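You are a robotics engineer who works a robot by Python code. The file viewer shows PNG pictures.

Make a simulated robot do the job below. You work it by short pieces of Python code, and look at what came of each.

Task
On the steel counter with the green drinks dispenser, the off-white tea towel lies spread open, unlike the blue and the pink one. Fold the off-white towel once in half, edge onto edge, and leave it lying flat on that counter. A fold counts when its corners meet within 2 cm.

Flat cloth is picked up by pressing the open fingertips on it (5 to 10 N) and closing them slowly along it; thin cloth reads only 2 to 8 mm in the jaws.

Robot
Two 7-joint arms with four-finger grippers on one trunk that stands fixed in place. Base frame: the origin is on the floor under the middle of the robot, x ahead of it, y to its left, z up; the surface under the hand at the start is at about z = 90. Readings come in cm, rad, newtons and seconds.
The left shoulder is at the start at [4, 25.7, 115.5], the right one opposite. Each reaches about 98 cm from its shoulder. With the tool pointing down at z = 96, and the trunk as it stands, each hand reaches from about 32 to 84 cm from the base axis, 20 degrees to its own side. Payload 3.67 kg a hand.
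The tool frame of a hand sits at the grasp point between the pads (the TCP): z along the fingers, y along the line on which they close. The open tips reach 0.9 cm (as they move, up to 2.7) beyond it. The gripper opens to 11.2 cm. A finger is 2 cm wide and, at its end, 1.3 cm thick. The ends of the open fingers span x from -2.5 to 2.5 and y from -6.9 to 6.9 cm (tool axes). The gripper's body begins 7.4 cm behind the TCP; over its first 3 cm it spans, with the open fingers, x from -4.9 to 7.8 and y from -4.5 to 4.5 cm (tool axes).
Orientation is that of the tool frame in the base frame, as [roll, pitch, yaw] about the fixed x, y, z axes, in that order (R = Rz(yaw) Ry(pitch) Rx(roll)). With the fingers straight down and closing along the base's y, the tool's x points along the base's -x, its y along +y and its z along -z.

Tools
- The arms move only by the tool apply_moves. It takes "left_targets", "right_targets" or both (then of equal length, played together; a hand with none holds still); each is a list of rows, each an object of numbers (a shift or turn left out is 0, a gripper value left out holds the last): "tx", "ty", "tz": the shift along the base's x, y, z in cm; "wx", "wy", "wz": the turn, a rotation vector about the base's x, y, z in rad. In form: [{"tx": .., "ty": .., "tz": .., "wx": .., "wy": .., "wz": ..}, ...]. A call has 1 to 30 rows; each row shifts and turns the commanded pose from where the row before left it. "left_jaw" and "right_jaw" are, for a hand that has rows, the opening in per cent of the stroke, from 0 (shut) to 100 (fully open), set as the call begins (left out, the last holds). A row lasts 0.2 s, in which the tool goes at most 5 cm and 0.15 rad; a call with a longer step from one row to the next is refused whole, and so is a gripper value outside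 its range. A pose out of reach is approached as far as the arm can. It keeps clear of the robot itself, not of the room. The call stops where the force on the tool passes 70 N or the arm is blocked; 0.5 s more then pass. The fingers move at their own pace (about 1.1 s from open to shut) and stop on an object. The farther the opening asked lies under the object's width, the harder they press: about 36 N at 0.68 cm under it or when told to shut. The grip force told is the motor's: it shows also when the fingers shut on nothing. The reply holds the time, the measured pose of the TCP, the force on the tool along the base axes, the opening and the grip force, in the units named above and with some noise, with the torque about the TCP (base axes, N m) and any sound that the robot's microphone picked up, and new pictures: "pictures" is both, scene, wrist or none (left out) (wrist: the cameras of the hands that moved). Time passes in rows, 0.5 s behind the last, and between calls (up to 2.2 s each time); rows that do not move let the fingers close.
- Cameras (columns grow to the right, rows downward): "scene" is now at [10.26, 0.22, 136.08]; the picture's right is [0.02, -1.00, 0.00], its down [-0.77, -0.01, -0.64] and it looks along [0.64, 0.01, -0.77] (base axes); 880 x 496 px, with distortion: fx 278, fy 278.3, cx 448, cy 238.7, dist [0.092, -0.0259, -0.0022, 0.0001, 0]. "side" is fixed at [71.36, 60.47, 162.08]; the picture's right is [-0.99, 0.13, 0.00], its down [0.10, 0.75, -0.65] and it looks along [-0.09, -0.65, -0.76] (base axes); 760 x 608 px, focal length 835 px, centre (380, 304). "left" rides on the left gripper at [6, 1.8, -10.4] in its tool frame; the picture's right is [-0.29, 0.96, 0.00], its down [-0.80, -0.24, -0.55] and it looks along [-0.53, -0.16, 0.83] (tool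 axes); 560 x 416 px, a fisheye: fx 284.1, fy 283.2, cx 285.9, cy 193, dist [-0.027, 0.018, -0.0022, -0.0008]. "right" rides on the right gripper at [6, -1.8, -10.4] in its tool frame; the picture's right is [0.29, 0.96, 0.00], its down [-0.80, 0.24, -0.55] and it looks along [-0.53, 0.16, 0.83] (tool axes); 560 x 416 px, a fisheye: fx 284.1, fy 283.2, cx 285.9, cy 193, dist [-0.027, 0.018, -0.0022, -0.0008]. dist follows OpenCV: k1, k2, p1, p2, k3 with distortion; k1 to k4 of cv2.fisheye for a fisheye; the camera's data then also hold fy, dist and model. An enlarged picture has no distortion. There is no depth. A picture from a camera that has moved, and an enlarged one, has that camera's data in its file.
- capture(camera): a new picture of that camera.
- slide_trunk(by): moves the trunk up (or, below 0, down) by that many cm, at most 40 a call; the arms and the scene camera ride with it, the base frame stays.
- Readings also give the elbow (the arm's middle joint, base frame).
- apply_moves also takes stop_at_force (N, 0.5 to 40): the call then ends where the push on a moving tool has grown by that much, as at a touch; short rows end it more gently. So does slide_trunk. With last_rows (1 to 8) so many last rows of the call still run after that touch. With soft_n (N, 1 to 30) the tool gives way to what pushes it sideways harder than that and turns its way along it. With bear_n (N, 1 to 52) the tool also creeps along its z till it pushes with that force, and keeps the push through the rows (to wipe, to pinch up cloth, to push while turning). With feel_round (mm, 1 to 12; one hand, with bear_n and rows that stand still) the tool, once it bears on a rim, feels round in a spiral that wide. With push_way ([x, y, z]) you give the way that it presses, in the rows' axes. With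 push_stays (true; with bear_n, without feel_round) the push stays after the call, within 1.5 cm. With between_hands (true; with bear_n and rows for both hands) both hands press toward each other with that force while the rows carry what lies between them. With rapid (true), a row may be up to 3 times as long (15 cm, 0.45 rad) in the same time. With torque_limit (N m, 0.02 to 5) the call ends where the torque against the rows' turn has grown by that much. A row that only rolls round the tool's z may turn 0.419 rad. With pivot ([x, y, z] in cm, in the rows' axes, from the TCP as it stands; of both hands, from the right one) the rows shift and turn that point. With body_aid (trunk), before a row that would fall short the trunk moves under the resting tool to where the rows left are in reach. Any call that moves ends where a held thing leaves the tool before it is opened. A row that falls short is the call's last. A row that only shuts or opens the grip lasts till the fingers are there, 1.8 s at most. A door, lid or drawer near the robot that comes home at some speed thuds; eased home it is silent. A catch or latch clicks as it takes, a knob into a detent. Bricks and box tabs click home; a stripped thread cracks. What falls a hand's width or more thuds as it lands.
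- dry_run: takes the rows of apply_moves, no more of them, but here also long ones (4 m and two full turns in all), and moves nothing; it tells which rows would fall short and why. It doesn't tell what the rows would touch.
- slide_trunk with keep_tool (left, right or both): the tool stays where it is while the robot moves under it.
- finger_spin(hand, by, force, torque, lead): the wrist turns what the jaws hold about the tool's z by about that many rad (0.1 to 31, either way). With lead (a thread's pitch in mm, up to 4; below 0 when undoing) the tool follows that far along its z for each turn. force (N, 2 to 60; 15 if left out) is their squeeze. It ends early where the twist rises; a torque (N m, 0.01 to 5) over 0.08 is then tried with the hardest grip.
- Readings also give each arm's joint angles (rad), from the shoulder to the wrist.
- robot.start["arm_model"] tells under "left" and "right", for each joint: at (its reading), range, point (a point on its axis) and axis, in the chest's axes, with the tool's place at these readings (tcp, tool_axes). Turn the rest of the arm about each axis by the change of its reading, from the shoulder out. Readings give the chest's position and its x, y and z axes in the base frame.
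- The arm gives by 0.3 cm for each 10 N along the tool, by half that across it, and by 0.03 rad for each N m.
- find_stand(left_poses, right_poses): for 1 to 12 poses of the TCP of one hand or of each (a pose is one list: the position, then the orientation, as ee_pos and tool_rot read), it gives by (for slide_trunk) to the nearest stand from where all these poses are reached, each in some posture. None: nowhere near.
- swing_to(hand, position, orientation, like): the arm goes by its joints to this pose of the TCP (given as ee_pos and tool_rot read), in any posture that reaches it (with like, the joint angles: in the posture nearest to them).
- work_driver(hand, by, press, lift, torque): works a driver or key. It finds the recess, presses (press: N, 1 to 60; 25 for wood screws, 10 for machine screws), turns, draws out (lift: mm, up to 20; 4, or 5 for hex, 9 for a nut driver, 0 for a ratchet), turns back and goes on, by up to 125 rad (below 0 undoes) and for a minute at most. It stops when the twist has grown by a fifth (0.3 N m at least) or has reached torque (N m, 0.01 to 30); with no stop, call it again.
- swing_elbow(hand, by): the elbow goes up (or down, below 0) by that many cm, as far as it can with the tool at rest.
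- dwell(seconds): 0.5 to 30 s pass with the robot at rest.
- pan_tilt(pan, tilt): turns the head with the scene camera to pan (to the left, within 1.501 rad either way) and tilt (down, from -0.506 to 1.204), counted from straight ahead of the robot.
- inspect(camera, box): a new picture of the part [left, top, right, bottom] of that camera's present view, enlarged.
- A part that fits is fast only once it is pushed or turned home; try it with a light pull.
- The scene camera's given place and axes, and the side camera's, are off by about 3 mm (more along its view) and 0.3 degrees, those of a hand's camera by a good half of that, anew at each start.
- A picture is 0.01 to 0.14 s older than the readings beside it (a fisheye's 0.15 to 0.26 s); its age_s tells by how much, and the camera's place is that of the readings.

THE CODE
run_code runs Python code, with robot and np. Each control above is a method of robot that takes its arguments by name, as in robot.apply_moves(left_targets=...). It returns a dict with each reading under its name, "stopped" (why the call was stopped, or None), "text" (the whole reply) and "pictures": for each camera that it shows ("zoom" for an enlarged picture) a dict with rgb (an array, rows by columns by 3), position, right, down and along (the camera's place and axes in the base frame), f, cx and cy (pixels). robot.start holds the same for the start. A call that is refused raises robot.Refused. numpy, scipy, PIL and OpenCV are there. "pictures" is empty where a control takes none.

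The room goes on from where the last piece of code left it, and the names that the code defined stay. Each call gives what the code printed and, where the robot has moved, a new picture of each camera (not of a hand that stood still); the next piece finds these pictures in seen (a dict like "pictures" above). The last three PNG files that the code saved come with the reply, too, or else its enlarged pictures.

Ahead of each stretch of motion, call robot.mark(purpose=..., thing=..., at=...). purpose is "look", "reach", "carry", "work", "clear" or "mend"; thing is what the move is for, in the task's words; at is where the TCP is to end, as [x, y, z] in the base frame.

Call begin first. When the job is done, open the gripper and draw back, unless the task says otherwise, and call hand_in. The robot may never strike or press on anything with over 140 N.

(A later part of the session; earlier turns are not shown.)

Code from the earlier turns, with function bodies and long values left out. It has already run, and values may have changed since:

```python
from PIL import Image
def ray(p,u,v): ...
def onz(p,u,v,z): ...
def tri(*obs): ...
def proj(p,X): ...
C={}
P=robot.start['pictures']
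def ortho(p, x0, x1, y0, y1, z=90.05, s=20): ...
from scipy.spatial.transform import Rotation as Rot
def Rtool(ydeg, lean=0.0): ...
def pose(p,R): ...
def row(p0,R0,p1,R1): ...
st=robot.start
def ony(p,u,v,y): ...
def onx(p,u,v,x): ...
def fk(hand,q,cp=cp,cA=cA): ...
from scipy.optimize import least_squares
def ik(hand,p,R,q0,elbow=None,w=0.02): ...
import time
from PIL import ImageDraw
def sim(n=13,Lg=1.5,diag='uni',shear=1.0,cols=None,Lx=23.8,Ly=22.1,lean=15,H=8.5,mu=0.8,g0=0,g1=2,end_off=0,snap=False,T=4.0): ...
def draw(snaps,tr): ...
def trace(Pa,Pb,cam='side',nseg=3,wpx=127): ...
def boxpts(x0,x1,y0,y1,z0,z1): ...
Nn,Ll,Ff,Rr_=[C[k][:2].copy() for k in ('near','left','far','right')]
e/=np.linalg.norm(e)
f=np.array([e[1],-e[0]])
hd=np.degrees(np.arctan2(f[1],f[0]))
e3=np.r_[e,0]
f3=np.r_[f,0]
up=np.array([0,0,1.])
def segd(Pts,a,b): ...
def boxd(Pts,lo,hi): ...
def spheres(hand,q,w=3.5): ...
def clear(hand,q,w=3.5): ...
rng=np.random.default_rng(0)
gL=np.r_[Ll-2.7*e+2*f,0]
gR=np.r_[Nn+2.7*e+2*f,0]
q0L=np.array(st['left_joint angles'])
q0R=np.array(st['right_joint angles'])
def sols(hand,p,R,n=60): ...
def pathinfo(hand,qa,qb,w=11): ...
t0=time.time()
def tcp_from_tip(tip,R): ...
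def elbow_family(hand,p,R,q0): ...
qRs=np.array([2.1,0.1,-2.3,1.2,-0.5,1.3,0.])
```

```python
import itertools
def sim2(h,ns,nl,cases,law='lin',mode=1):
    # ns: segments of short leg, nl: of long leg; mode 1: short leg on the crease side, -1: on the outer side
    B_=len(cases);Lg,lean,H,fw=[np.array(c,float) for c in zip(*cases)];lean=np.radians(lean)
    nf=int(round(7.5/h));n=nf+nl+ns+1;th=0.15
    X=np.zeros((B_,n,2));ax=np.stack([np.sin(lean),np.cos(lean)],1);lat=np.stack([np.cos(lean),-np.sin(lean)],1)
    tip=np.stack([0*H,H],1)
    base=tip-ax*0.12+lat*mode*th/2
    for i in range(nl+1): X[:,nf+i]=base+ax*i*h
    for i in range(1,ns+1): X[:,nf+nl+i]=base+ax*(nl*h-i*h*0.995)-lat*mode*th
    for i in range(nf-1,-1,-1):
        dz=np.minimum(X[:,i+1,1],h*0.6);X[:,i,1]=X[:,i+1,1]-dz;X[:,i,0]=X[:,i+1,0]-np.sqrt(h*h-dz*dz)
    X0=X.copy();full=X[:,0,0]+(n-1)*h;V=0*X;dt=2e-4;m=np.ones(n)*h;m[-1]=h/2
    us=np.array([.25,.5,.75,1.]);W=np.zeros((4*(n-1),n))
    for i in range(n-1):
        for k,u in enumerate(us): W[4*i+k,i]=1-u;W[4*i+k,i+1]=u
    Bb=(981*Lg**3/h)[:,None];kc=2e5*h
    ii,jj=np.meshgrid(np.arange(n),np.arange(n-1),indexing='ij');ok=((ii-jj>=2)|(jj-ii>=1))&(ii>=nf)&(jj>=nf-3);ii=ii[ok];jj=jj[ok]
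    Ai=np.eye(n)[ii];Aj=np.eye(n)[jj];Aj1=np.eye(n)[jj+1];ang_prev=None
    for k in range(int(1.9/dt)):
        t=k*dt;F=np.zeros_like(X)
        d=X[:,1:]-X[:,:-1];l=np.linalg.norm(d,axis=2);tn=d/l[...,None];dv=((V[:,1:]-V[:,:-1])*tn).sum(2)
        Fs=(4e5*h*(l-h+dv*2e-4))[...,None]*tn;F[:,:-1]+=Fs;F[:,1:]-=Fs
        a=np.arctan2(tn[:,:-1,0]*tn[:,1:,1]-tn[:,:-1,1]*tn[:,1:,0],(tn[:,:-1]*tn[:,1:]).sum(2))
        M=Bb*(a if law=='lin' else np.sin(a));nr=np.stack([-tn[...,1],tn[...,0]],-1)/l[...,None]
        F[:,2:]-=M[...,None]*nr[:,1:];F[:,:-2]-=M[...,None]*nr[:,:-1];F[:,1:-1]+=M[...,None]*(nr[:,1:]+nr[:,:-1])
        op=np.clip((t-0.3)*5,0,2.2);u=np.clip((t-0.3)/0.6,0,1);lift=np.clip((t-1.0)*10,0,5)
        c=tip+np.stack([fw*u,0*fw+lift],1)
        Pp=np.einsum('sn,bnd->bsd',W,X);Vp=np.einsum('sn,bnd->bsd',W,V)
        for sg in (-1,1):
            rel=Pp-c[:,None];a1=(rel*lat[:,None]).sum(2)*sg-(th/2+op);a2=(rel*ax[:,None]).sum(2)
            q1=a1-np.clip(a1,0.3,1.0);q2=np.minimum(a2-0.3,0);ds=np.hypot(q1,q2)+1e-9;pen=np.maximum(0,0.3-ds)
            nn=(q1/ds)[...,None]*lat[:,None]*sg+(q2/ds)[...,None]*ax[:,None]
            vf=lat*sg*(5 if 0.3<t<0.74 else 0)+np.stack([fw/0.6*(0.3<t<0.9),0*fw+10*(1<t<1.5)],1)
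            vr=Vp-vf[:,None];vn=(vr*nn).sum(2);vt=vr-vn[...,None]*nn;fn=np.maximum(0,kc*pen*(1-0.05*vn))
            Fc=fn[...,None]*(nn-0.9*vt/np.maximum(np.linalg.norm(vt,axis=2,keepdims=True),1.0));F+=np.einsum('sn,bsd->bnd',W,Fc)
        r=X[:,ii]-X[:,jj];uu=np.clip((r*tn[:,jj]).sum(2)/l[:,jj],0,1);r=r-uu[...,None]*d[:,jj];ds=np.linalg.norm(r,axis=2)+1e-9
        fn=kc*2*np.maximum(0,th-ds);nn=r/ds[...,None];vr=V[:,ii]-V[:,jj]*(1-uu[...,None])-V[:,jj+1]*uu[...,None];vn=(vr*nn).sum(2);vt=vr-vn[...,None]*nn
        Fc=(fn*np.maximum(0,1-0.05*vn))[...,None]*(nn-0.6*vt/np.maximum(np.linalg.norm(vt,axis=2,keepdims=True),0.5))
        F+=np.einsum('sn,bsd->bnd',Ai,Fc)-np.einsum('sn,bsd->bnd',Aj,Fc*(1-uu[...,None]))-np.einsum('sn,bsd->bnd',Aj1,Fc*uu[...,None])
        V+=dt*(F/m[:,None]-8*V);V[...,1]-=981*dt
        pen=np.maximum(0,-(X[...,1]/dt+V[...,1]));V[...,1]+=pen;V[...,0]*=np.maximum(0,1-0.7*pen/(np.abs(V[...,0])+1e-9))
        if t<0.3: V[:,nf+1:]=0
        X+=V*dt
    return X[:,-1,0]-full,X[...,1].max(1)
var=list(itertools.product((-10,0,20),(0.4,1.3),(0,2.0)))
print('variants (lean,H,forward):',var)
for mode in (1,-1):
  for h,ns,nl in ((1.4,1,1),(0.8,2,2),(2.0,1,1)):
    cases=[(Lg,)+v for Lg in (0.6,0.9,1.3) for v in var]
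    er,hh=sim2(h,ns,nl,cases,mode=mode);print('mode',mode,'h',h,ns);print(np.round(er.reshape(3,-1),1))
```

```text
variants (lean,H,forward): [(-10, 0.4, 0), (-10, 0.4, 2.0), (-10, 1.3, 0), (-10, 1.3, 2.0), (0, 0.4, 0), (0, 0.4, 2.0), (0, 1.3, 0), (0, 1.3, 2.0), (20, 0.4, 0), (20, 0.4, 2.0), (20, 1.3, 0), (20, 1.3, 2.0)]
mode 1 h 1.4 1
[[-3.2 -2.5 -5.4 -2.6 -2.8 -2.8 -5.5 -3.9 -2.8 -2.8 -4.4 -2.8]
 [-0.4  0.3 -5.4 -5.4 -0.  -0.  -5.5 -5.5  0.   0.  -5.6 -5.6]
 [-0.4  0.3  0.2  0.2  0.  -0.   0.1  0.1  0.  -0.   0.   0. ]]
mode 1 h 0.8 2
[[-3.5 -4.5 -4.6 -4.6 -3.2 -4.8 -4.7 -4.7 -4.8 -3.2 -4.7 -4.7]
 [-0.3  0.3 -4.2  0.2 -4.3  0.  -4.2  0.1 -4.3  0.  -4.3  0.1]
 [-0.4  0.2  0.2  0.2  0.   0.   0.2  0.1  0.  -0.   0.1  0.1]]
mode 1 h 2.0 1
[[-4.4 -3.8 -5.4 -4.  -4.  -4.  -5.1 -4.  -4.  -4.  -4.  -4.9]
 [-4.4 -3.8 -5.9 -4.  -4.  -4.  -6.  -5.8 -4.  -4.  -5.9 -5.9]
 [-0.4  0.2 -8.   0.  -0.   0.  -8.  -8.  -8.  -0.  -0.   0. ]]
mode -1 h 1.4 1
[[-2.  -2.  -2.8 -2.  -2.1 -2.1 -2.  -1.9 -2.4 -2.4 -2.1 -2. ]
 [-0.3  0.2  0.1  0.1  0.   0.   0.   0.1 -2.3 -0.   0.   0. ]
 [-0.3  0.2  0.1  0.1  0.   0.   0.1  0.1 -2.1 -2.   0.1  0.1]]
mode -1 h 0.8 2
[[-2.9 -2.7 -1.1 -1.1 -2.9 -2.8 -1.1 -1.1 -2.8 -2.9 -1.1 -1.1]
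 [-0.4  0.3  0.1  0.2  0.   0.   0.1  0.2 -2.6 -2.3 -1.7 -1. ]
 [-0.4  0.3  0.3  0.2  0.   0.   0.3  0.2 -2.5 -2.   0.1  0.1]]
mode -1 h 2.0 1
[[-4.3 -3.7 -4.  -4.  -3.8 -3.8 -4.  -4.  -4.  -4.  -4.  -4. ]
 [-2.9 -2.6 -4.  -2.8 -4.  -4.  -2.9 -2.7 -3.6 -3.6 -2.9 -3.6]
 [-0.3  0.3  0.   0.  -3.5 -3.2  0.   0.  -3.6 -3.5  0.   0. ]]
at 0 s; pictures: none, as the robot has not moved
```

```python
def track(hand,q,poses,w=3.0,verbose=True):
    out=[]
    for p,R in poses:
        q,er=ik(hand,p,R,q,w=0.05);out.append(q)
        if verbose: print(p,q,round(er,2),fk(hand,q)[2][3],clear(hand,q,w))
    return out
def plan(g,drag,lean,lat=0):
    ps=[(g+up*100,Rtool(hd)),(g+up*92.7,Rtool(hd))]
    for u in (.5,1): ps.append((g-f3*drag*u+e3*lat*u+up*(92.7+2*u),Rtool(hd)))
    for u in np.linspace(.2,1,5):
        R=Rtool(hd,lean*u);tip=g+e3*lat+f3*(-drag+16*(1-np.cos(np.pi*u))/2)+up*(90.6+7*np.sin(np.pi*u));ps.append((tcp_from_tip(tip,R),R))
    ps.append((ps[-1][0]+f3*2,R));ps.append((ps[-1][0]+up*8-f3*3,R))
    return ps
qRh=np.array([2.26,-0.08,-2.53,1.44,-0.5,0.96,-0.28])
qs=track('right',qRh,plan(gR,10,-12,1.5))
print('swing right',pathinfo('right',q0R,qs[0]))
for u in np.linspace(0,1,11):
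    q=q0R+(qs[0]-q0R)*u;p,R,pts=fk('right',q);print(p,pts[3],clear('right',q,11.2))
print()
ql=track('left',np.array([2.02,0.47,-1.95,1.18,2.,-1.58,-1.46]),plan(gL,10,-12,1.5))
```

```text
[ 58.56   1.51 100.  ] [ 2.35 -0.04 -2.5   1.42 -0.47  1.08 -0.3 ] 0.0 [ 30.63 -22.21 138.42] {'tap': 6.0, 'disp': 6.9, 'valve': 15.8, 'glass': 12.0, 'wall': 25.2}
[58.56  1.51 92.7 ] [ 2.26 -0.07 -2.54  1.44 -0.51  0.96 -0.28] 0.0 [ 32.7  -21.08 135.54] {'tap': 5.6, 'disp': 6.7, 'valve': 14.8, 'glass': 10.3, 'wall': 25.2}
[54.62  4.67 93.7 ] [ 2.32 -0.11 -2.5   1.52 -0.49  0.93 -0.2 ] 0.0 [ 31.04 -19.57 137.38] {'tap': 8.8, 'disp': 10.6, 'valve': 19.9, 'glass': 5.9, 'wall': 29.2}
[50.68  7.84 94.7 ] [ 2.39 -0.16 -2.44  1.59 -0.46  0.92 -0.12] 0.0 [ 29.32 -17.94 138.9 ] {'tap': 12.1, 'disp': 14.2, 'valve': 25.0, 'glass': 2.2, 'wall': 33.1}
[51.9   7.13 97.41] [ 2.43 -0.15 -2.44  1.57 -0.47  0.95 -0.13] 0.0 [ 28.31 -18.25 140.04] {'tap': 12.3, 'disp': 14.3, 'valve': 24.2, 'glass': 4.1, 'wall': 32.3}
[55.26  5.17 99.95] [ 2.44 -0.13 -2.47  1.51 -0.49  1.01 -0.18] 0.0 [ 28.32 -19.06 140.25] {'tap': 10.9, 'disp': 12.6, 'valve': 21.1, 'glass': 7.9, 'wall': 29.4}
[59.43  2.73 99.94] [ 2.39 -0.12 -2.52  1.43 -0.52  1.02 -0.23] 0.0 [ 29.55 -19.46 139.09] {'tap': 8.8, 'disp': 9.8, 'valve': 16.9, 'glass': 11.4, 'wall': 25.6}
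[62.79  0.78 97.38] [ 2.3  -0.1  -2.55  1.36 -0.62  1.   -0.23] 0.0 [ 31.59 -20.01 136.81] {'tap': 6.7, 'disp': 7.3, 'valve': 12.9, 'glass': 13.6, 'wall': 22.5}
[64.02  0.06 93.24] [ 2.22 -0.1  -2.55  1.36 -0.74  0.94 -0.16] 0.0 [ 33.29 -20.2  134.45] {'tap': 5.7, 'disp': 6.4, 'valve': 11.7, 'glass': 13.6, 'wall': 21.2}
[65.74 -0.95 93.24] [ 2.19 -0.08 -2.55  1.3  -0.76  0.97 -0.19] 0.0 [ 34.01 -20.82 133.46] {'tap': 4.5, 'disp': 4.9, 'valve': 9.7, 'glass': 15.5, 'wall': 19.5}
[ 63.15   0.57 101.24] [ 2.33 -0.06 -2.47  1.36 -0.71  1.07 -0.18] 0.0 [ 31.05 -21.49 137.8 ] {'tap': 6.4, 'disp': 7.4, 'valve': 13.0, 'glass': 14.8, 'wall': 22.1}
swing right {'dev': 11.0, 'zmin': 99.3, 'tilt': 14, 'tap': 0.7, 'disp': 3.8, 'valve': 13.3, 'glass': -0.0, 'wall': 23.4}
[ 49.02 -10.93 115.93] [ 33.88 -43.59 120.38] {'tap': 0.7, 'disp': 3.8, 'valve': 26.9, 'glass': 15.5, 'wall': 34.6}
[ 48.17  -6.69 113.87] [ 34.75 -41.43 122.17] {'tap': 1.2, 'disp': 5.7, 'valve': 27.3, 'glass': 11.3, 'wall': 34.2}
[ 47.28  -3.12 111.67] [ 35.34 -39.24 124.05] {'tap': 1.3, 'disp': 6.5, 'valve': 28.0, 'glass': 7.9, 'wall': 33.8}
[ 46.56  -0.22 109.37] [ 35.65 -37.03 125.97] {'tap': 1.4, 'disp': 7.1, 'valve': 27.8, 'glass': 5.4, 'wall': 33.3}
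[ 46.21   1.98 107.05] [ 35.68 -34.82 127.91] {'tap': 1.8, 'disp': 7.5, 'valve': 27.3, 'glass': 4.2, 'wall': 32.8}
[ 46.4    3.52 104.78] [ 35.43 -32.63 129.83] {'tap': 2.3, 'disp': 7.8, 'valve': 26.8, 'glass': 4.9, 'wall': 32.1}
[ 47.28   4.39 102.69] [ 34.93 -30.47 131.72] {'tap': 3.1, 'disp': 7.9, 'valve': 25.6, 'glass': 2.5, 'wall': 31.2}
[ 48.93   4.61 100.94] [ 34.19 -28.34 133.54] {'tap': 3.9, 'disp': 7.9, 'valve': 23.3, 'glass': 0.7, 'wall': 29.9}
[51.4   4.18 99.74] [ 33.21 -26.25 135.27] {'tap': 4.7, 'disp': 7.8, 'valve': 20.4, 'glass': 0.5, 'wall': 28.5}
[54.64  3.13 99.34] [ 32.02 -24.2  136.91] {'tap': 5.3, 'disp': 7.6, 'valve': 16.9, 'glass': 4.2, 'wall': 26.7}
[ 58.56   1.51 100.  ] [ 30.63 -22.21 138.42] {'tap': 6.0, 'disp': 6.9, 'valve': 13.2, 'glass': 8.2, 'wall': 23.3}

[ 67.87  17.45 100.  ] [ 1.93  0.49 -1.99  1.25  1.95 -1.45 -1.43] 0.0 [ 34.75  39.75 125.74] {'tap': 35.5, 'disp': 26.9, 'valve': 22.7, 'glass': 15.7, 'wall': 13.6}
[67.87 17.45 92.7 ] [ 1.84  0.49 -2.03  1.27  1.91 -1.34 -1.42] 0.0 [ 35.55  39.77 122.87] {'tap': 35.4, 'disp': 26.9, 'valve': 21.9, 'glass': 11.4, 'wall': 13.6}
[63.93 20.61 93.7 ] [ 1.91  0.64 -2.05  1.47  1.88 -1.34 -1.37] 0.0 [ 32.73  44.39 124.12] {'tap': 37.6, 'disp': 30.1, 'valve': 26.3, 'glass': 12.0, 'wall': 17.5}
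[59.98 23.78 94.7 ] [ 1.98  0.78 -2.07  1.64  1.85 -1.35 -1.34] 0.0 [ 29.41  48.48 124.74] {'tap': 40.3, 'disp': 33.3, 'valve': 30.8, 'glass': 11.4, 'wall': 21.5}
[61.21 23.07 97.41] [ 2.    0.77 -2.05  1.62  1.86 -1.36 -1.35] 0.0 [ 29.37  48.2  125.51] {'tap': 40.1, 'disp': 33.0, 'valve': 30.2, 'glass': 12.7, 'wall': 20.7}
[64.57 21.11 99.95] [ 1.99  0.69 -2.01  1.5   1.89 -1.36 -1.38] 0.0 [ 31.    45.89 126.13] {'tap': 39.0, 'disp': 31.3, 'valve': 27.8, 'glass': 15.7, 'wall': 17.8}
[68.74 18.67 99.94] [ 1.94  0.58 -1.98  1.34  1.9  -1.33 -1.42] 0.0 [ 33.37  42.58 125.56] {'tap': 37.6, 'disp': 29.1, 'valve': 24.5, 'glass': 15.3, 'wall': 14.0}
[72.1  16.72 97.38] [ 1.87  0.49 -1.98  1.21  1.89 -1.26 -1.45] 0.0 [ 35.26  39.87 123.86] {'tap': 36.7, 'disp': 27.4, 'valve': 21.7, 'glass': 13.6, 'wall': 11.1}
[73.32 16.   93.24] [ 1.81  0.48 -1.99  1.19  1.86 -1.16 -1.45] 0.0 [ 35.94  39.36 121.9 ] {'tap': 36.6, 'disp': 26.9, 'valve': 20.9, 'glass': 11.0, 'wall': 10.3}
[75.05 15.   93.24] [ 1.78  0.41 -1.98  1.09  1.88 -1.18 -1.49] 0.0 [ 36.87  37.24 121.27] {'tap': 36.2, 'disp': 25.9, 'valve': 19.7, 'glass': 10.8, 'wall': 8.6}
[ 72.46  16.51 101.24] [ 1.91  0.51 -1.95  1.22  1.9  -1.28 -1.45] 0.0 [ 34.68  40.26 125.23] {'tap': 36.5, 'disp': 27.4, 'valve': 21.5, 'glass': 15.6, 'wall': 11.2}
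at 0 s; pictures: none, as the robot has not moved
```

```python
from scipy.optimize import minimize
rgL=np.array(st['arm_model']['left']['range'])
goal=gL+up*98
def evalmid(q):
    us=np.linspace(0,1,11);ps=np.array([fk('left',q0L+(q-q0L)*u)[0] for u in us])
    dev=np.linalg.norm(ps-(ps[0]+us[:,None]*(ps[-1]-ps[0])),axis=1).max();sink=min(ps[0,2],ps[-1,2])-ps[:,2].min()
    p,R,_=fk('left',q);ang=np.linalg.norm(Rot.from_matrix(R@Rtool(hd).T).as_rotvec())
    return np.linalg.norm(np.diff(ps,axis=0),axis=1).sum()+np.linalg.norm(p-goal),dev,sink,ang,ps
def cost(q):
    Ln,dev,sink,ang,ps=evalmid(q)
    return Ln+6*ang**2+2*max(0,dev-17)**2+2*max(0,sink-3)**2+2*max(0,109-ps[:,2].min())**2+100*max(0,q[1]-1.3)**2
r=minimize(cost,np.array([2.0,0.9,-1.9,1.7,2.0,-1.6,-1.2]),method='L-BFGS-B',bounds=[(a+.1,b-.1) for a,b in rgL],options=dict(maxiter=60))
qLm=r.x;Ln,dev,sink,ang,ps=evalmid(qLm);print(qLm,Ln,dev,sink,ang);print(ps);print(pathinfo('left',q0L,qLm))
for tgt in ([55,3.5,110],[56,3,108],[57,2.5,112]):
    q,er=ik('right',np.array(tgt,float),Rtool(hd),np.array([2.45,-0.12,-2.5,1.45,-0.47,1.1,-0.25]),w=0.05)
    print(tgt,q,er,pathinfo('right',q0R,q),[clear('right',q0R+(q-q0R)*u,11.2)['tap'] for u in np.linspace(0,1,11)])
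```

```text
[-0.39  1.37  0.69  2.35  1.85 -1.05 -1.43] 31.08513603971219 1.6399783203336622 0.20003620179396364 0.8854733262638925
[[ 44.55  23.54 113.32]
 [ 44.82  24.18 112.55]
 [ 45.06  24.67 111.83]
 [ 45.26  25.04 111.16]
 [ 45.43  25.31 110.58]
 [ 45.58  25.48 110.1 ]
 [ 45.71  25.58 109.73]
 [ 45.8   25.62 109.48]
 [ 45.88  25.64 109.37]
 [ 45.92  25.65 109.4 ]
 [ 45.93  25.68 109.57]]
{'dev': 0.3, 'zmin': 109.4, 'tilt': 51, 'tap': 38.1, 'disp': 33.0, 'valve': 39.6, 'glass': 0.0, 'wall': 35.7}
[55, 3.5, 110] [ 2.53 -0.03 -2.43  1.43 -0.39  1.23 -0.28] 2.2536509407053844e-05 {'dev': 9.1, 'zmin': 108.0, 'tilt': 13, 'tap': 0.7, 'disp': 3.8, 'valve': 17.8, 'glass': 3.8, 'wall': 27.0} [0.7, 1.6, 1.9, 2.3, 3.0, 3.8, 4.9, 6.1, 7.4, 8.9, 10.3]
[56, 3, 108] [ 2.49 -0.03 -2.45  1.43 -0.41  1.2  -0.29] 2.1088129063699464e-05 {'dev': 9.6, 'zmin': 106.3, 'tilt': 13, 'tap': 0.7, 'disp': 3.8, 'valve': 16.4, 'glass': 2.1, 'wall': 26.0} [0.7, 1.5, 1.8, 2.1, 2.7, 3.5, 4.5, 5.5, 6.7, 7.9, 9.1]
[57, 2.5, 112] [ 2.51 -0.02 -2.44  1.35 -0.39  1.29 -0.32] 4.7160396762829204e-05 {'dev': 9.4, 'zmin': 109.0, 'tilt': 13, 'tap': 0.7, 'disp': 3.8, 'valve': 16.3, 'glass': 5.2, 'wall': 25.0} [0.7, 1.3, 1.5, 1.8, 2.4, 3.1, 4.0, 5.1, 6.4, 7.8, 9.3]
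at 0 s; pictures: none, as the robot has not moved
```

```python
res=[]
for x in (46,50,54,58,62):
  for y in (22,30):
    for z in (112,116):
      for el in ([20,60,112],[22,55,128],[20,45,145]):
        q,er=ik('left',np.array([x,y,z],float),Rtool(hd),np.array([2.1,0.9,-1.9,1.7,2.0,-1.6,-1.2]),elbow=np.array(el,float)*1.0,w=0.02)
        if er>0.2: continue
        Ln,dev,sink,ang,ps=evalmid(q);res.append((round(dev,1),round(Ln,1),round(sink,1),round(segd(ps,ps[0],ps[-1]).max(),1),(x,y,z),q,fk('left',q)[2][3]))
res.sort(key=lambda r:r[0])
for r_ in res[:25]: print(*r_)
def cost(q):
    Ln,dev,sink,ang,ps=evalmid(q)
    return Ln+10*ang**2+2*max(0,dev-17)**2+2*max(0,sink-3)**2+2*max(0,110-ps[:,2].min())**2
bd=[(a+.1,b-.1) for a,b in rgL];bd[0]=(1.5,2.8);bd[1]=(0,1.2);bd[5]=(-1.85,0)
r=minimize(cost,np.array([2.0,0.9,-1.9,1.7,2.0,-1.6,-1.2]),method='L-BFGS-B',bounds=bd,options=dict(maxiter=60))
qLm=r.x;Ln,dev,sink,ang,ps=evalmid(qLm);print(qLm,Ln,dev,sink,ang);print(ps);print(pathinfo('left',q0L,qLm))
```

```text
15.2 76.1 2.0 14.7 (46, 22, 112) [ 2.82  0.7  -2.55  2.    2.36 -1.33 -1.35] [ 15.51  47.03 141.27]
15.4 78.0 0.3 14.9 (46, 22, 116) [ 2.86  0.67 -2.54  1.94  2.42 -1.4  -1.39] [ 14.37  46.27 142.36]
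15.9 76.1 2.8 15.3 (50, 22, 112) [ 2.74  0.63 -2.55  1.88  2.38 -1.32 -1.42] [ 18.02  44.98 141.64]
16.0 76.5 1.9 12.0 (46, 30, 116) [ 2.87  0.9  -2.55  1.94  2.25 -1.55 -1.44] [ 12.73  52.33 137.13]
16.1 73.6 2.6 12.1 (46, 30, 112) [ 2.82  0.95 -2.55  2.    2.18 -1.49 -1.41] [ 13.5   53.43 135.35]
16.3 78.1 1.4 15.7 (50, 22, 116) [ 2.78  0.61 -2.52  1.82  2.43 -1.4  -1.45] [ 17.11  44.51 142.44]
16.4 74.6 3.7 13.5 (50, 30, 112) [ 2.74  0.85 -2.55  1.87  2.22 -1.45 -1.48] [ 16.04  51.1  137.01]
16.5 77.7 3.0 13.6 (50, 30, 116) [ 2.79  0.81 -2.55  1.82  2.28 -1.51 -1.51] [ 15.29  50.04 138.58]
16.8 76.9 4.1 16.2 (54, 22, 112) [ 2.66  0.56 -2.55  1.74  2.41 -1.32 -1.49] [ 20.59  42.87 141.59]
16.9 76.4 5.0 15.5 (54, 30, 112) [ 2.66  0.76 -2.55  1.74  2.26 -1.42 -1.55] [ 18.73  48.66 138.03]
17.1 79.8 4.4 15.8 (54, 30, 116) [ 2.71  0.72 -2.55  1.68  2.32 -1.48 -1.58] [ 18.03  47.65 139.45]
17.2 66.2 1.9 14.1 (46, 30, 112) [ 1.6   1.14 -1.13  2.    1.79 -1.99 -1.19] [ 21.15  56.59 117.35]
17.4 78.9 2.8 16.7 (54, 22, 116) [ 2.69  0.56 -2.51  1.68  2.43 -1.41 -1.5 ] [ 19.91  42.72 142.11]
17.7 67.6 2.4 14.2 (46, 30, 112) [ 2.32  1.15 -1.94  2.    1.97 -1.74 -1.27] [ 17.22  56.74 126.19]
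17.7 69.1 0.8 14.4 (46, 30, 116) [ 1.84  1.13 -1.31  1.94  1.88 -1.99 -1.2 ] [ 20.96  56.25 121.08]
17.7 79.2 6.8 17.1 (58, 30, 112) [ 2.58  0.67 -2.55  1.59  2.31 -1.41 -1.62] [ 21.55  46.13 138.43]
17.9 69.9 1.2 14.5 (46, 30, 116) [ 2.25  1.13 -1.78  1.94  1.99 -1.84 -1.26] [ 18.23  56.3  126.17]
17.9 78.4 5.7 17.3 (58, 22, 112) [ 2.58  0.49 -2.54  1.59  2.44 -1.34 -1.55] [ 23.25  40.77 141.04]
17.9 83.0 6.2 17.4 (58, 30, 116) [ 2.62  0.63 -2.55  1.53  2.36 -1.47 -1.65] [ 20.92  45.16 139.71]
18.2 66.6 1.8 17.5 (46, 22, 112) [ 2.2   0.99 -1.81  2.    2.   -1.7  -1.1 ] [ 22.06  53.52 127.83]
18.6 69.5 0.9 17.9 (46, 22, 116) [ 2.19  0.97 -1.71  1.94  2.03 -1.79 -1.1 ] [ 22.6   52.99 128.2 ]
18.6 68.0 3.1 16.1 (50, 30, 112) [ 2.27  1.07 -1.94  1.87  1.95 -1.72 -1.33] [ 19.66  55.24 127.1 ]
18.6 80.9 4.7 18.0 (58, 22, 116) [ 2.59  0.5  -2.49  1.53  2.44 -1.43 -1.56] [ 22.76  40.84 141.37]
18.7 83.1 9.0 18.4 (62, 30, 112) [ 2.49  0.58 -2.55  1.43  2.35 -1.41 -1.7 ] [ 24.47  43.51 138.18]
18.8 67.8 2.6 18.1 (46, 22, 112) [ 1.59  0.95 -1.12  2.    1.79 -1.99 -1.  ] [ 26.63  52.82 117.35]
[ 1.5   1.2  -1.07  2.09  1.78 -1.63 -1.17] 61.42641927782833 17.03472197833969 0.7658327891915775 0.33156529703216564
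[[ 44.55  23.54 113.32]
 [ 44.74  29.95 115.07]
 [ 44.2   35.11 115.69]
 [ 43.57  38.7  115.25]
 [ 43.29  40.55 114.04]
 [ 43.59  40.66 112.53]
 [ 44.44  39.18 111.17]
 [ 45.61  36.38 110.26]
 [ 46.8   32.66 109.94]
 [ 47.76  28.47 110.14]
 [ 48.35  24.28 110.7 ]]
{'dev': 17.2, 'zmin': 109.9, 'tilt': 23, 'tap': 38.1, 'disp': 33.0, 'valve': 36.3, 'glass': 3.1, 'wall': 33.5}
at 0 s; pictures: none, as the robot has not moved
```

```python
pm=np.array([48.5,30,112.5])
qLm,er=ik('left',pm,Rtool(hd),np.array([2.05,1.12,-1.65,1.92,1.88,-1.82,-1.27]),w=0.05)
Ln,dev,sink,ang,ps=evalmid(qLm);print(qLm,er,dev,sink,pathinfo('left',q0L,qLm))
def show(r):
    for h in ('left','right'):
        q=np.array(r[h+'_joint angles'])
        print(h,r[h+'_ee_pos'],r[h+'_tool_rot'],'F',r[h+'_force'],'w',r[h+'_gripper_width'],'g',r[h+'_finger_force'],'q',q,'el',r[h+'_elbow'],clear(h,q,r[h+'_gripper_width']))
    print('stopped',r['stopped'],'t',r['time_s'],'chest',r['chest position'])
assert dev<19.5 and sink<4.5
robot.mark(purpose='reach',thing='off-white tea towel',at=[float(gL[0]),float(gL[1]),92.7])
ps_=pose(pm,Rtool(hd))
r=robot.swing_to(hand='left',position=ps_[:3],orientation=ps_[3:],like=[float(x) for x in qLm]);show(r);print(r['text'])
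```

```text
[ 2.05  1.12 -1.65  1.92  1.89 -1.83 -1.27] 1.5231034855876995e-06 18.53918682076884 2.794137554286195 {'dev': 15.7, 'zmin': 109.7, 'tilt': 22, 'tap': 38.1, 'disp': 33.0, 'valve': 39.6, 'glass': 4.7, 'wall': 32.9}
left [48.51, 30.06, 112.49] [-3.138, -0.002, 1.042] F [-0.3, -0.8, -0.9] w 11.17 g 0.0 q [ 2.04  1.13 -1.63  1.93  1.89 -1.84 -1.26] el [19.93, 56.38, 123.23] {'tap': 46.3, 'disp': 39.7, 'valve': 41.1, 'glass': 7.6, 'wall': 33.5}
right [49.58, -11.1, 115.45] [-3.139, -0.001, -3.141] F [0.7, 0.7, -0.5] w 11.22 g 0.0 q [ 1.69  0.62 -1.16  1.78 -1.36  2.01 -1.92] el [33.82, -43.55, 120.5] {'tap': 0.7, 'disp': 3.7, 'valve': 26.8, 'glass': 15.5, 'wall': 34.6}
stopped None t 9.8 chest [0.57, 0.14, 115.57]
time_s: 9.8
left_ee_pos: [48.51, 30.06, 112.49]
left_tool_rot: [-3.138, -0.002, 1.042]
left_force: [-0.3, -0.8, -0.9]
left_wrist_torque: [-0.03, 0.02, -0.02]
left_gripper_width: 11.17
left_finger_force: 0.0
left_joint angles: [2.039, 1.134, -1.63, 1.932, 1.887, -1.84, -1.264]
left_elbow: [19.93, 56.38, 123.23]
right_ee_pos: [49.58, -11.1, 115.45]
right_tool_rot: [-3.139, -0.001, -3.141]
right_force: [0.7, 0.7, -0.5]
right_wrist_torque: [0.0, 0.0, -0.01]
right_gripper_width: 11.22
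right_finger_force: 0.0
right_joint angles: [1.686, 0.625, -1.161, 1.784, -1.365, 2.012, -1.916]
right_elbow: [33.82, -43.55, 120.5]
trunk travel left (down, up): [-27.5, 23.9]
chest position: [0.57, 0.14, 115.57]
chest axes: [[1.0, 0.0, -0.0044], [0.0, 1.0, -0.0008], [0.0044, 0.0008, 1.0]]
head pan, tilt: [0.019, 0.874]
at 10 s; pictures: scene, left, side
```

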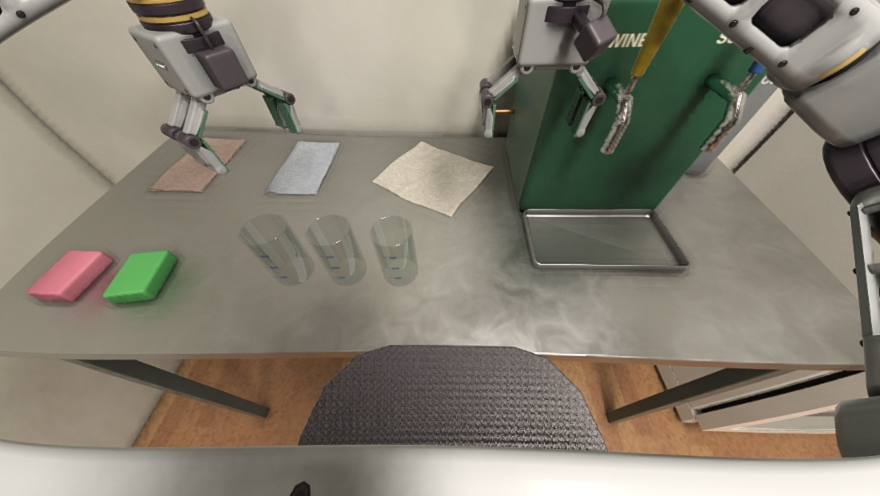

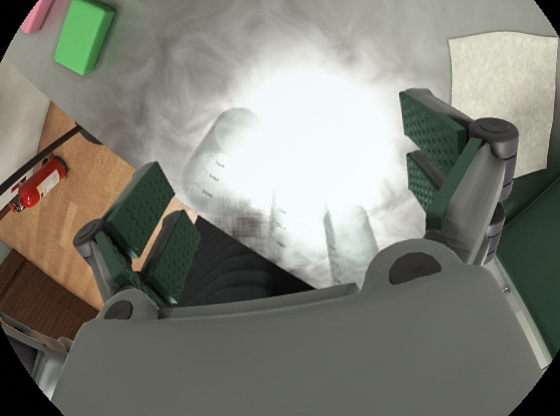

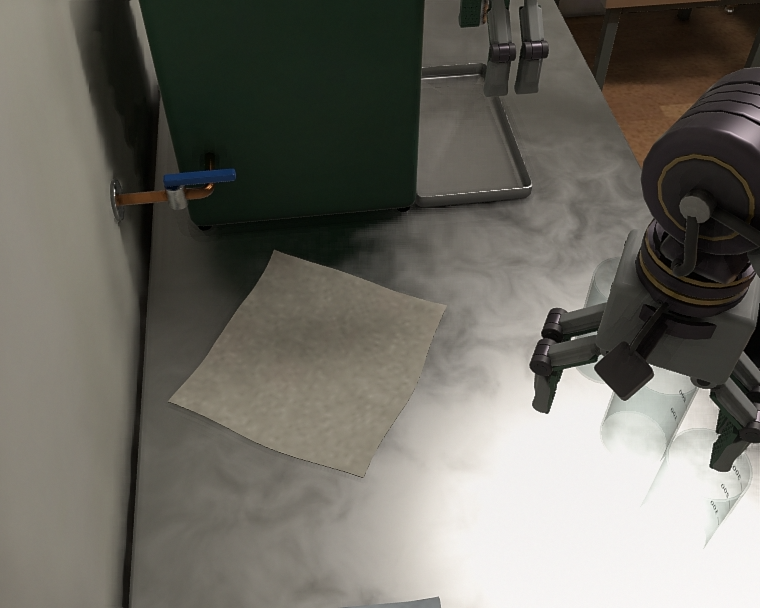

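```python
pm=np.array([55,4,110.5])
qRm,er=ik('right',pm,Rtool(hd),np.array([2.55,-0.08,-2.5,1.45,-0.33,1.22,-0.3]),w=0.05)
print(qRm,er,pathinfo('right',q0R,qRm),[clear('right',q0R+(qRm-q0R)*u,11.2)['tap'] for u in np.linspace(0,1,11)])
robot.mark(purpose='reach',thing='off-white tea towel',at=[float(gR[0]),float(gR[1]),92.7])
ps_=pose(pm,Rtool(hd))
r=robot.swing_to(hand='right',position=ps_[:3],orientation=ps_[3:],like=[float(x) for x in qRm]);show(r);print(r['text'][-300:])
```

```text
[ 2.56 -0.07 -2.47  1.41 -0.32  1.23 -0.32] 7.698406740430348e-06 {'dev': 9.8, 'zmin': 107.9, 'tilt': 14, 'tap': 0.7, 'disp': 3.8, 'valve': 18.2, 'glass': 3.9, 'wall': 27.0} [0.7, 1.6, 2.0, 2.5, 3.2, 4.2, 5.5, 6.9, 8.3, 9.9, 11.4]
left [48.52, 30.09, 112.48] [-3.138, -0.002, 1.044] F [-0.2, -0.4, -0.7] w 11.17 g 0.1 q [ 2.04  1.13 -1.63  1.93  1.89 -1.84 -1.26] el [20.12, 56.16, 123.3] {'tap': 46.2, 'disp': 39.5, 'valve': 41.0, 'glass': 7.8, 'wall': 33.5}
right [54.93, 3.99, 110.62] [3.141, 0.0, 1.045] F [0.3, 0.6, 0.1] w 11.22 g 0.1 q [ 2.54 -0.04 -2.42  1.43 -0.38  1.24 -0.28] el [25.67, -21.97, 143.18] {'tap': 11.1, 'disp': 11.2, 'valve': 18.6, 'glass': 7.3, 'wall': 27.4}
stopped None t 14.3 chest [0.42, 0.25, 115.43]

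right_joint angles: [2.545, -0.035, -2.421, 1.431, -0.38, 1.239, -0.279]
right_elbow: [25.67, -21.97, 143.18]
trunk travel left (down, up): [-27.5, 23.9]
chest position: [0.42, 0.25, 115.43]
chest axes: [[1.0, 0.0, -0.0043], [0.0, 1.0, -0.0018], [0.0043, 0.0018, 1.0]]
head pan, tilt: [0.019, 0.874]
at 14 s; pictures: scene, right, side
```

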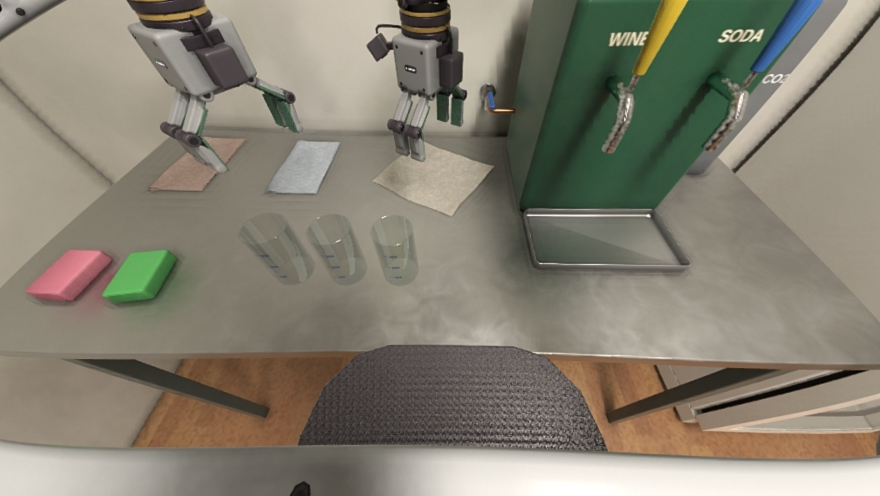

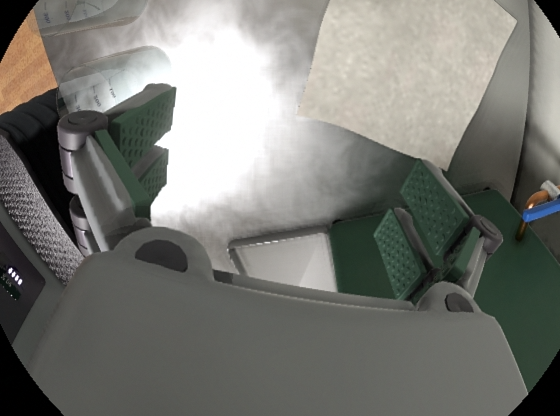

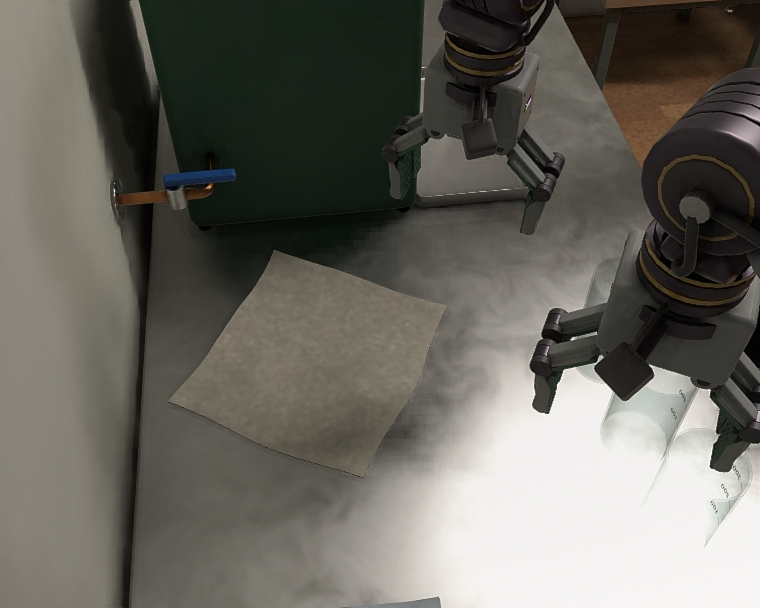

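```python
cmd={'left':[np.array([48.5,30,112.5]),Rtool(hd)],'right':[np.array([55,4,110.5]),Rtool(hd)]}
def mkrows(h,poses):
    p,R=cmd[h];rows=[]
    for p1,R1 in poses: rows.append(row(p,R,p1,R1));p,R=p1,R1
    return rows
gL=np.r_[Ll-2.7*e+1.8*f,0];gR=np.r_[Nn+2.7*e+1.75*f,0];R0=Rtool(hd)
def bez(a,b,c,n): return [(1-u)**2*a+2*u*(1-u)*b+u*u*c for u in np.linspace(0,1,n+1)[1:]]
def fold(g,lean=-12,end=7.0):
    ps=[]
    for s,z,u in [(0,0,0),(-3,1.5,0),(-6,4.5,0),(-5,7.5,.1),(0,7.5,.4),(4.5,4.5,.8),(end,.6,1),(end+2,.6,1)]:
        R=Rtool(hd,lean*u);ps.append((tcp_from_tip(g+f3*s+up*(90+z),R),R))
    return ps
aL=[(p,R0) for p in bez(cmd['left'][0],gL+up*108+np.array([-1,2,0]),gL+up*96,8)]
aR=[(p,R0) for p in bez(cmd['right'][0],gR+up*103,gR+up*96,8)]
print(robot.dry_run(left_targets=mkrows('left',aL+fold(gL)),right_targets=mkrows('right',aR+fold(gR)))['text'])
W=seen['right']
for k,uv in {'near':(297,115),'right':(448,170),'far':(517,20)}.items(): print(k,onz(W,*uv,90.05),C[k])
```

```text
every row is in reach
near [55.45 -0.01 90.05] [55.47  0.18 89.91]
right [ 74.86 -11.51  90.05] [ 74.48 -11.09  90.1 ]
far [86.88  9.25 90.05] [86.46  9.47 90.08]
at 14 s; pictures: scene, side
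```

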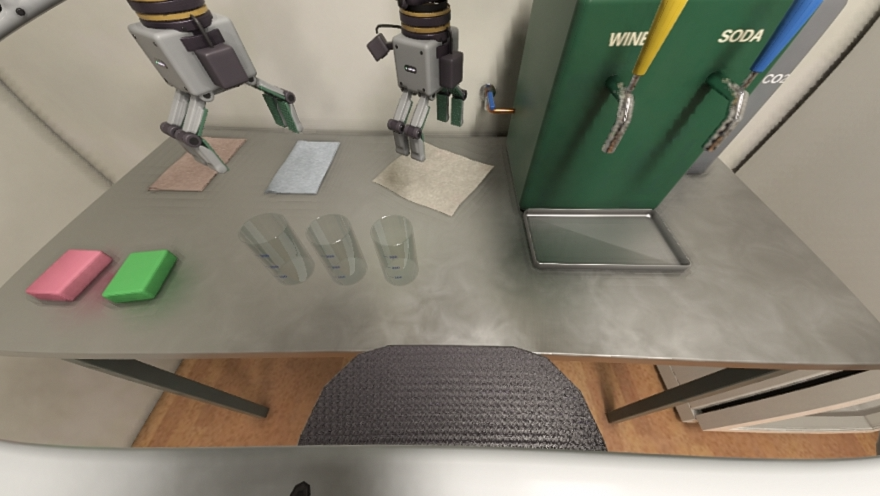

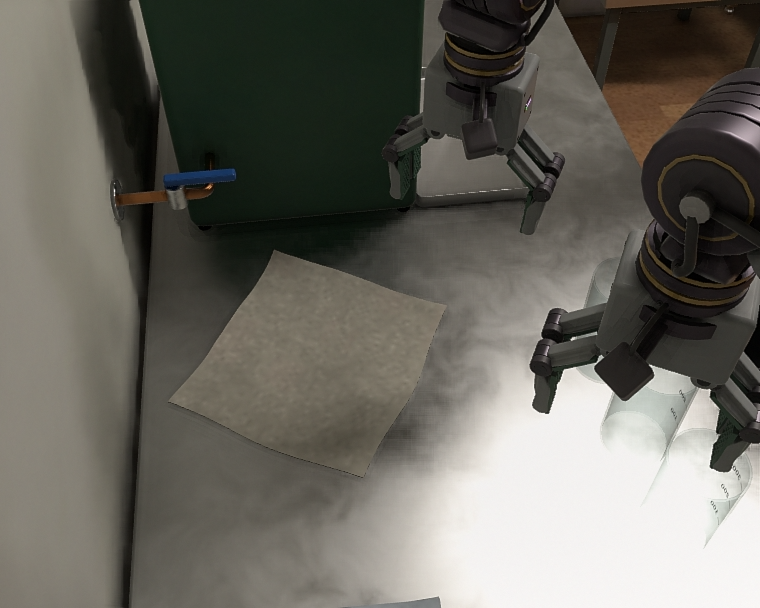

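```python
def go(L=None,R=None,**kw):
    a={}
    if L is not None: a['left_targets']=mkrows('left',L)
    if R is not None: a['right_targets']=mkrows('right',R)
    r=robot.apply_moves(**a,**kw)
    for h,ps in (('left',L),('right',R)):
        if ps is not None:
            if r['stopped'] is None and 'bear_n' not in kw: cmd[h]=[np.array(ps[-1][0],float),ps[-1][1]]
            else: cmd[h]=[np.array(r[h+'_ee_pos']),cmd[h][1]]
    return r
aL=[(p,R0) for p in bez(cmd['left'][0],gL+up*108+np.array([-1,2,0]),gL+up*95.5,10)]
aR=[(p,R0) for p in bez(cmd['right'][0],gR+up*103,gR+up*95.5,10)]
robot.mark(purpose='reach',thing='off-white tea towel',at=[float(gL[0]),float(gL[1]),92.7])
r=go(aL[:6],aR[:6],left_jaw=25,right_jaw=25);show(r)
c=clear('right',np.array(r['right_joint angles']))
if r['stopped'] is None and min(c['tap'],c['disp'])>4.5:
    r=go(aL[6:],aR[6:],pictures='both');show(r)
```

```text
left [64.16, 20.46, 104.18] [-3.136, 0.002, 1.044] F [-0.8, 1.0, -0.1] w 2.84 g 0.1 q [ 1.85  0.68 -1.71  1.44  1.78 -1.64 -1.34] el [32.29, 45.41, 123.21] {'tap': 37.5, 'disp': 29.9, 'valve': 28.0, 'glass': 15.8, 'wall': 18.0}
right [57.84, 1.91, 101.34] [-3.14, 0.005, 1.041] F [-0.4, 0.8, -0.5] w 2.78 g 0.1 q [ 2.24  0.13 -2.24  1.45 -0.79  1.22 -0.1 ] el [32.83, -27.42, 135.85] {'tap': 3.3, 'disp': 6.1, 'valve': 17.7, 'glass': 10.9, 'wall': 26.6}
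stopped None t 16.0 chest [0.74, 0.08, 115.35]
at 16 s; pictures: scene, right, left, side
```

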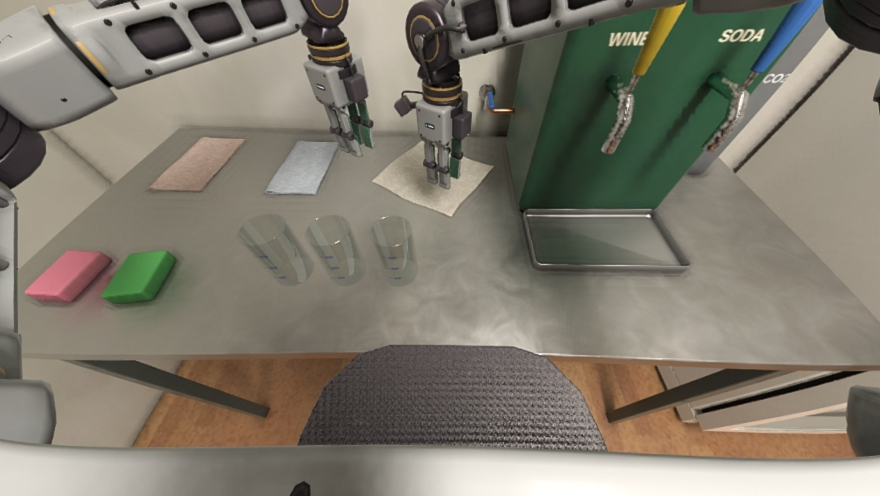

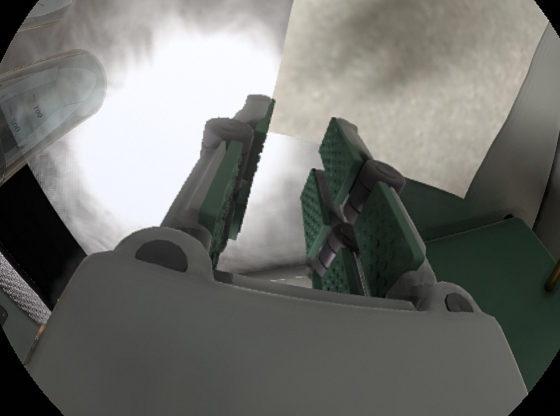

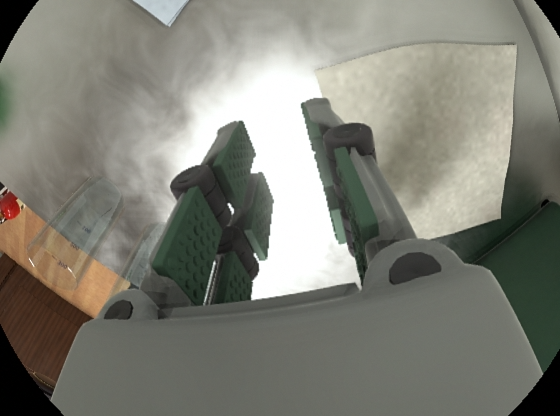

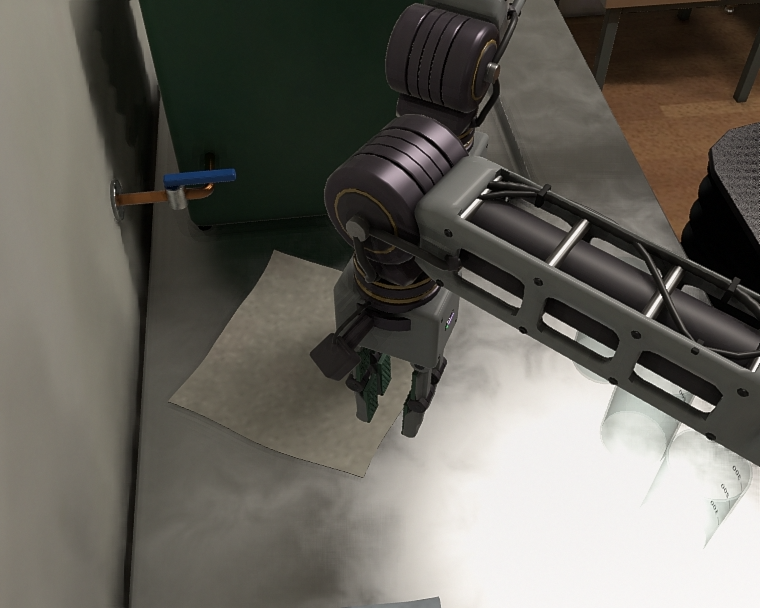

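```python
def jac(h,q):
    p,R,_=fk(h,q);J=np.zeros((6,7))
    for i in range(7):
        d=np.zeros(7);d[i]=1e-4;p2,R2,_=fk(h,q+d);J[:3,i]=(p2-p)/1e-4;J[3:,i]=Rot.from_matrix(R2@R.T).as_rotvec()/1e-4
    return J
def minnorm(h,q,pts_):
    q=q.copy();off=None
    for p in pts_:
        for _ in range(4):
            a,B,_p=fk(h,q);q+=np.linalg.pinv(jac(h,q))@np.r_[p-a,Rot.from_matrix(R0@B.T).as_rotvec()]
    return q
for h,qa,ps in (('left',[2.039,1.134,-1.63,1.932,1.887,-1.84,-1.264],aL),('right',[2.545,-0.035,-2.421,1.431,-0.38,1.239,-0.279],aR)):
    qm=minnorm(h,np.array(qa),[p for p,_ in ps[:6]]);qn=np.array(r[h+'_joint angles']);nv=np.linalg.svd(jac(h,qn))[2][-1]
    rg=np.array(st['arm_model'][h]['range'])
    print(h,'minnorm',qm,'actual',qn,'null',nv,'drift',round((qn-qm)@nv,3),'to centre',round((rg.mean(1)-qn)@nv,2))
zf=robot.inspect(camera='scene',box=[390,0,880,170])['pictures']['zoom'];im=Image.fromarray(zf['rgb']);dr=ImageDraw.Draw(im)
p,R,pts=fk('right',np.array(r['right_joint angles']))
for X in [pts[4]+(pts[5]-pts[4])*u for u in (0,.25,.5,.75,1)]:
    c=proj(zf,X);rr=zf['f']*4/((X-zf['position'])@zf['along']);dr.ellipse([c[0]-rr,c[1]-rr,c[0]+rr,c[1]+rr],outline='red')
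im.save('fa.png')
print(ony(P['scene'],668,0,-22.9),pts[3],pts[4],pts[5])
qn=np.array(r['right_joint angles'])
for q3 in (-2.55,-2.4,-2.25,-2.1,-1.9,-1.6):
    def ff(q):
        a,B,_=fk('right',q);return np.r_[a-(gR+up*92.7),20*Rot.from_matrix(B@R0.T).as_rotvec(),20*(q[2]-q3)]
    q=least_squares(ff,qn).x;p,R,pts=fk('right',q);Ax=np.array([pts[4]+(pts[5]-pts[4])*u for u in np.linspace(0,1,30)])
    print(q3,q,pts[3],'axis to handle',segd(Ax,[50.4,-22.9,118],[50.6,-22.9,133]).min().round(1),'spout',segd(Ax,[48.1,-22.9,111.5],[48.3,-22.9,117.5]).min().round(1),clear('right',q))
```

```text
left minnorm [ 1.85  0.67 -1.71  1.41  1.78 -1.63 -1.36] actual [ 1.85  0.68 -1.71  1.44  1.78 -1.64 -1.34] null [-0.48  0.05  0.69 -0.   -0.42 -0.33  0.07] drift 0.001 to centre 1.96
right minnorm [ 2.4  -0.05 -2.5   1.43 -0.43  1.09 -0.31] actual [ 2.24  0.13 -2.24  1.45 -0.79  1.22 -0.1 ] null [-0.36  0.28  0.5  -0.   -0.61  0.29  0.3 ] drift 0.556 to centre 1.07
[ 51.32 -22.9  127.59] [ 32.78 -27.5  135.81] [ 42.15 -18.52 133.5 ] [ 57.14   2.08 124.04]
-2.55 [ 2.26 -0.08 -2.55  1.44 -0.49  0.95 -0.28] [ 32.53 -20.84 135.73] axis to handle 12.4 spout 16.1 {'tap': 5.9, 'disp': 7.0, 'valve': 15.1, 'glass': 10.1, 'wall': 25.4}
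-2.4 [ 2.17  0.03 -2.4   1.44 -0.73  1.03 -0.15] [ 34.35 -24.54 133.46] axis to handle 9.4 spout 13.3 {'tap': 3.4, 'disp': 5.5, 'valve': 15.1, 'glass': 10.1, 'wall': 25.4}
-2.25 [ 2.07  0.13 -2.25  1.44 -0.93  1.12 -0.06] [ 35.81 -27.54 130.61] axis to handle 7.1 spout 10.4 {'tap': 1.4, 'disp': 4.3, 'valve': 15.1, 'glass': 10.1, 'wall': 25.4}
-2.1 [ 1.96  0.2  -2.1   1.44 -1.1   1.21  0.01] [ 36.92 -29.84 127.4 ] axis to handle 5.4 spout 7.6 {'tap': -0.2, 'disp': 3.5, 'valve': 15.1, 'glass': 10.1, 'wall': 25.4}
-1.9 [ 1.81  0.27 -1.9   1.44 -1.3   1.35  0.06] [ 37.89 -31.91 122.85] axis to handle 4.0 spout 3.9 {'tap': -2.5, 'disp': 2.8, 'valve': 15.1, 'glass': 10.1, 'wall': 25.4}
-1.6 [ 1.58  0.31 -1.6   1.44 -1.56  1.55  0.09] [ 38.42 -33.14 115.79] axis to handle 4.1 spout 1.3 {'tap': -3.7, 'disp': 2.4, 'valve': 15.1, 'glass': 10.1, 'wall': 25.4}
at 16 s; pictures: fa.png
```

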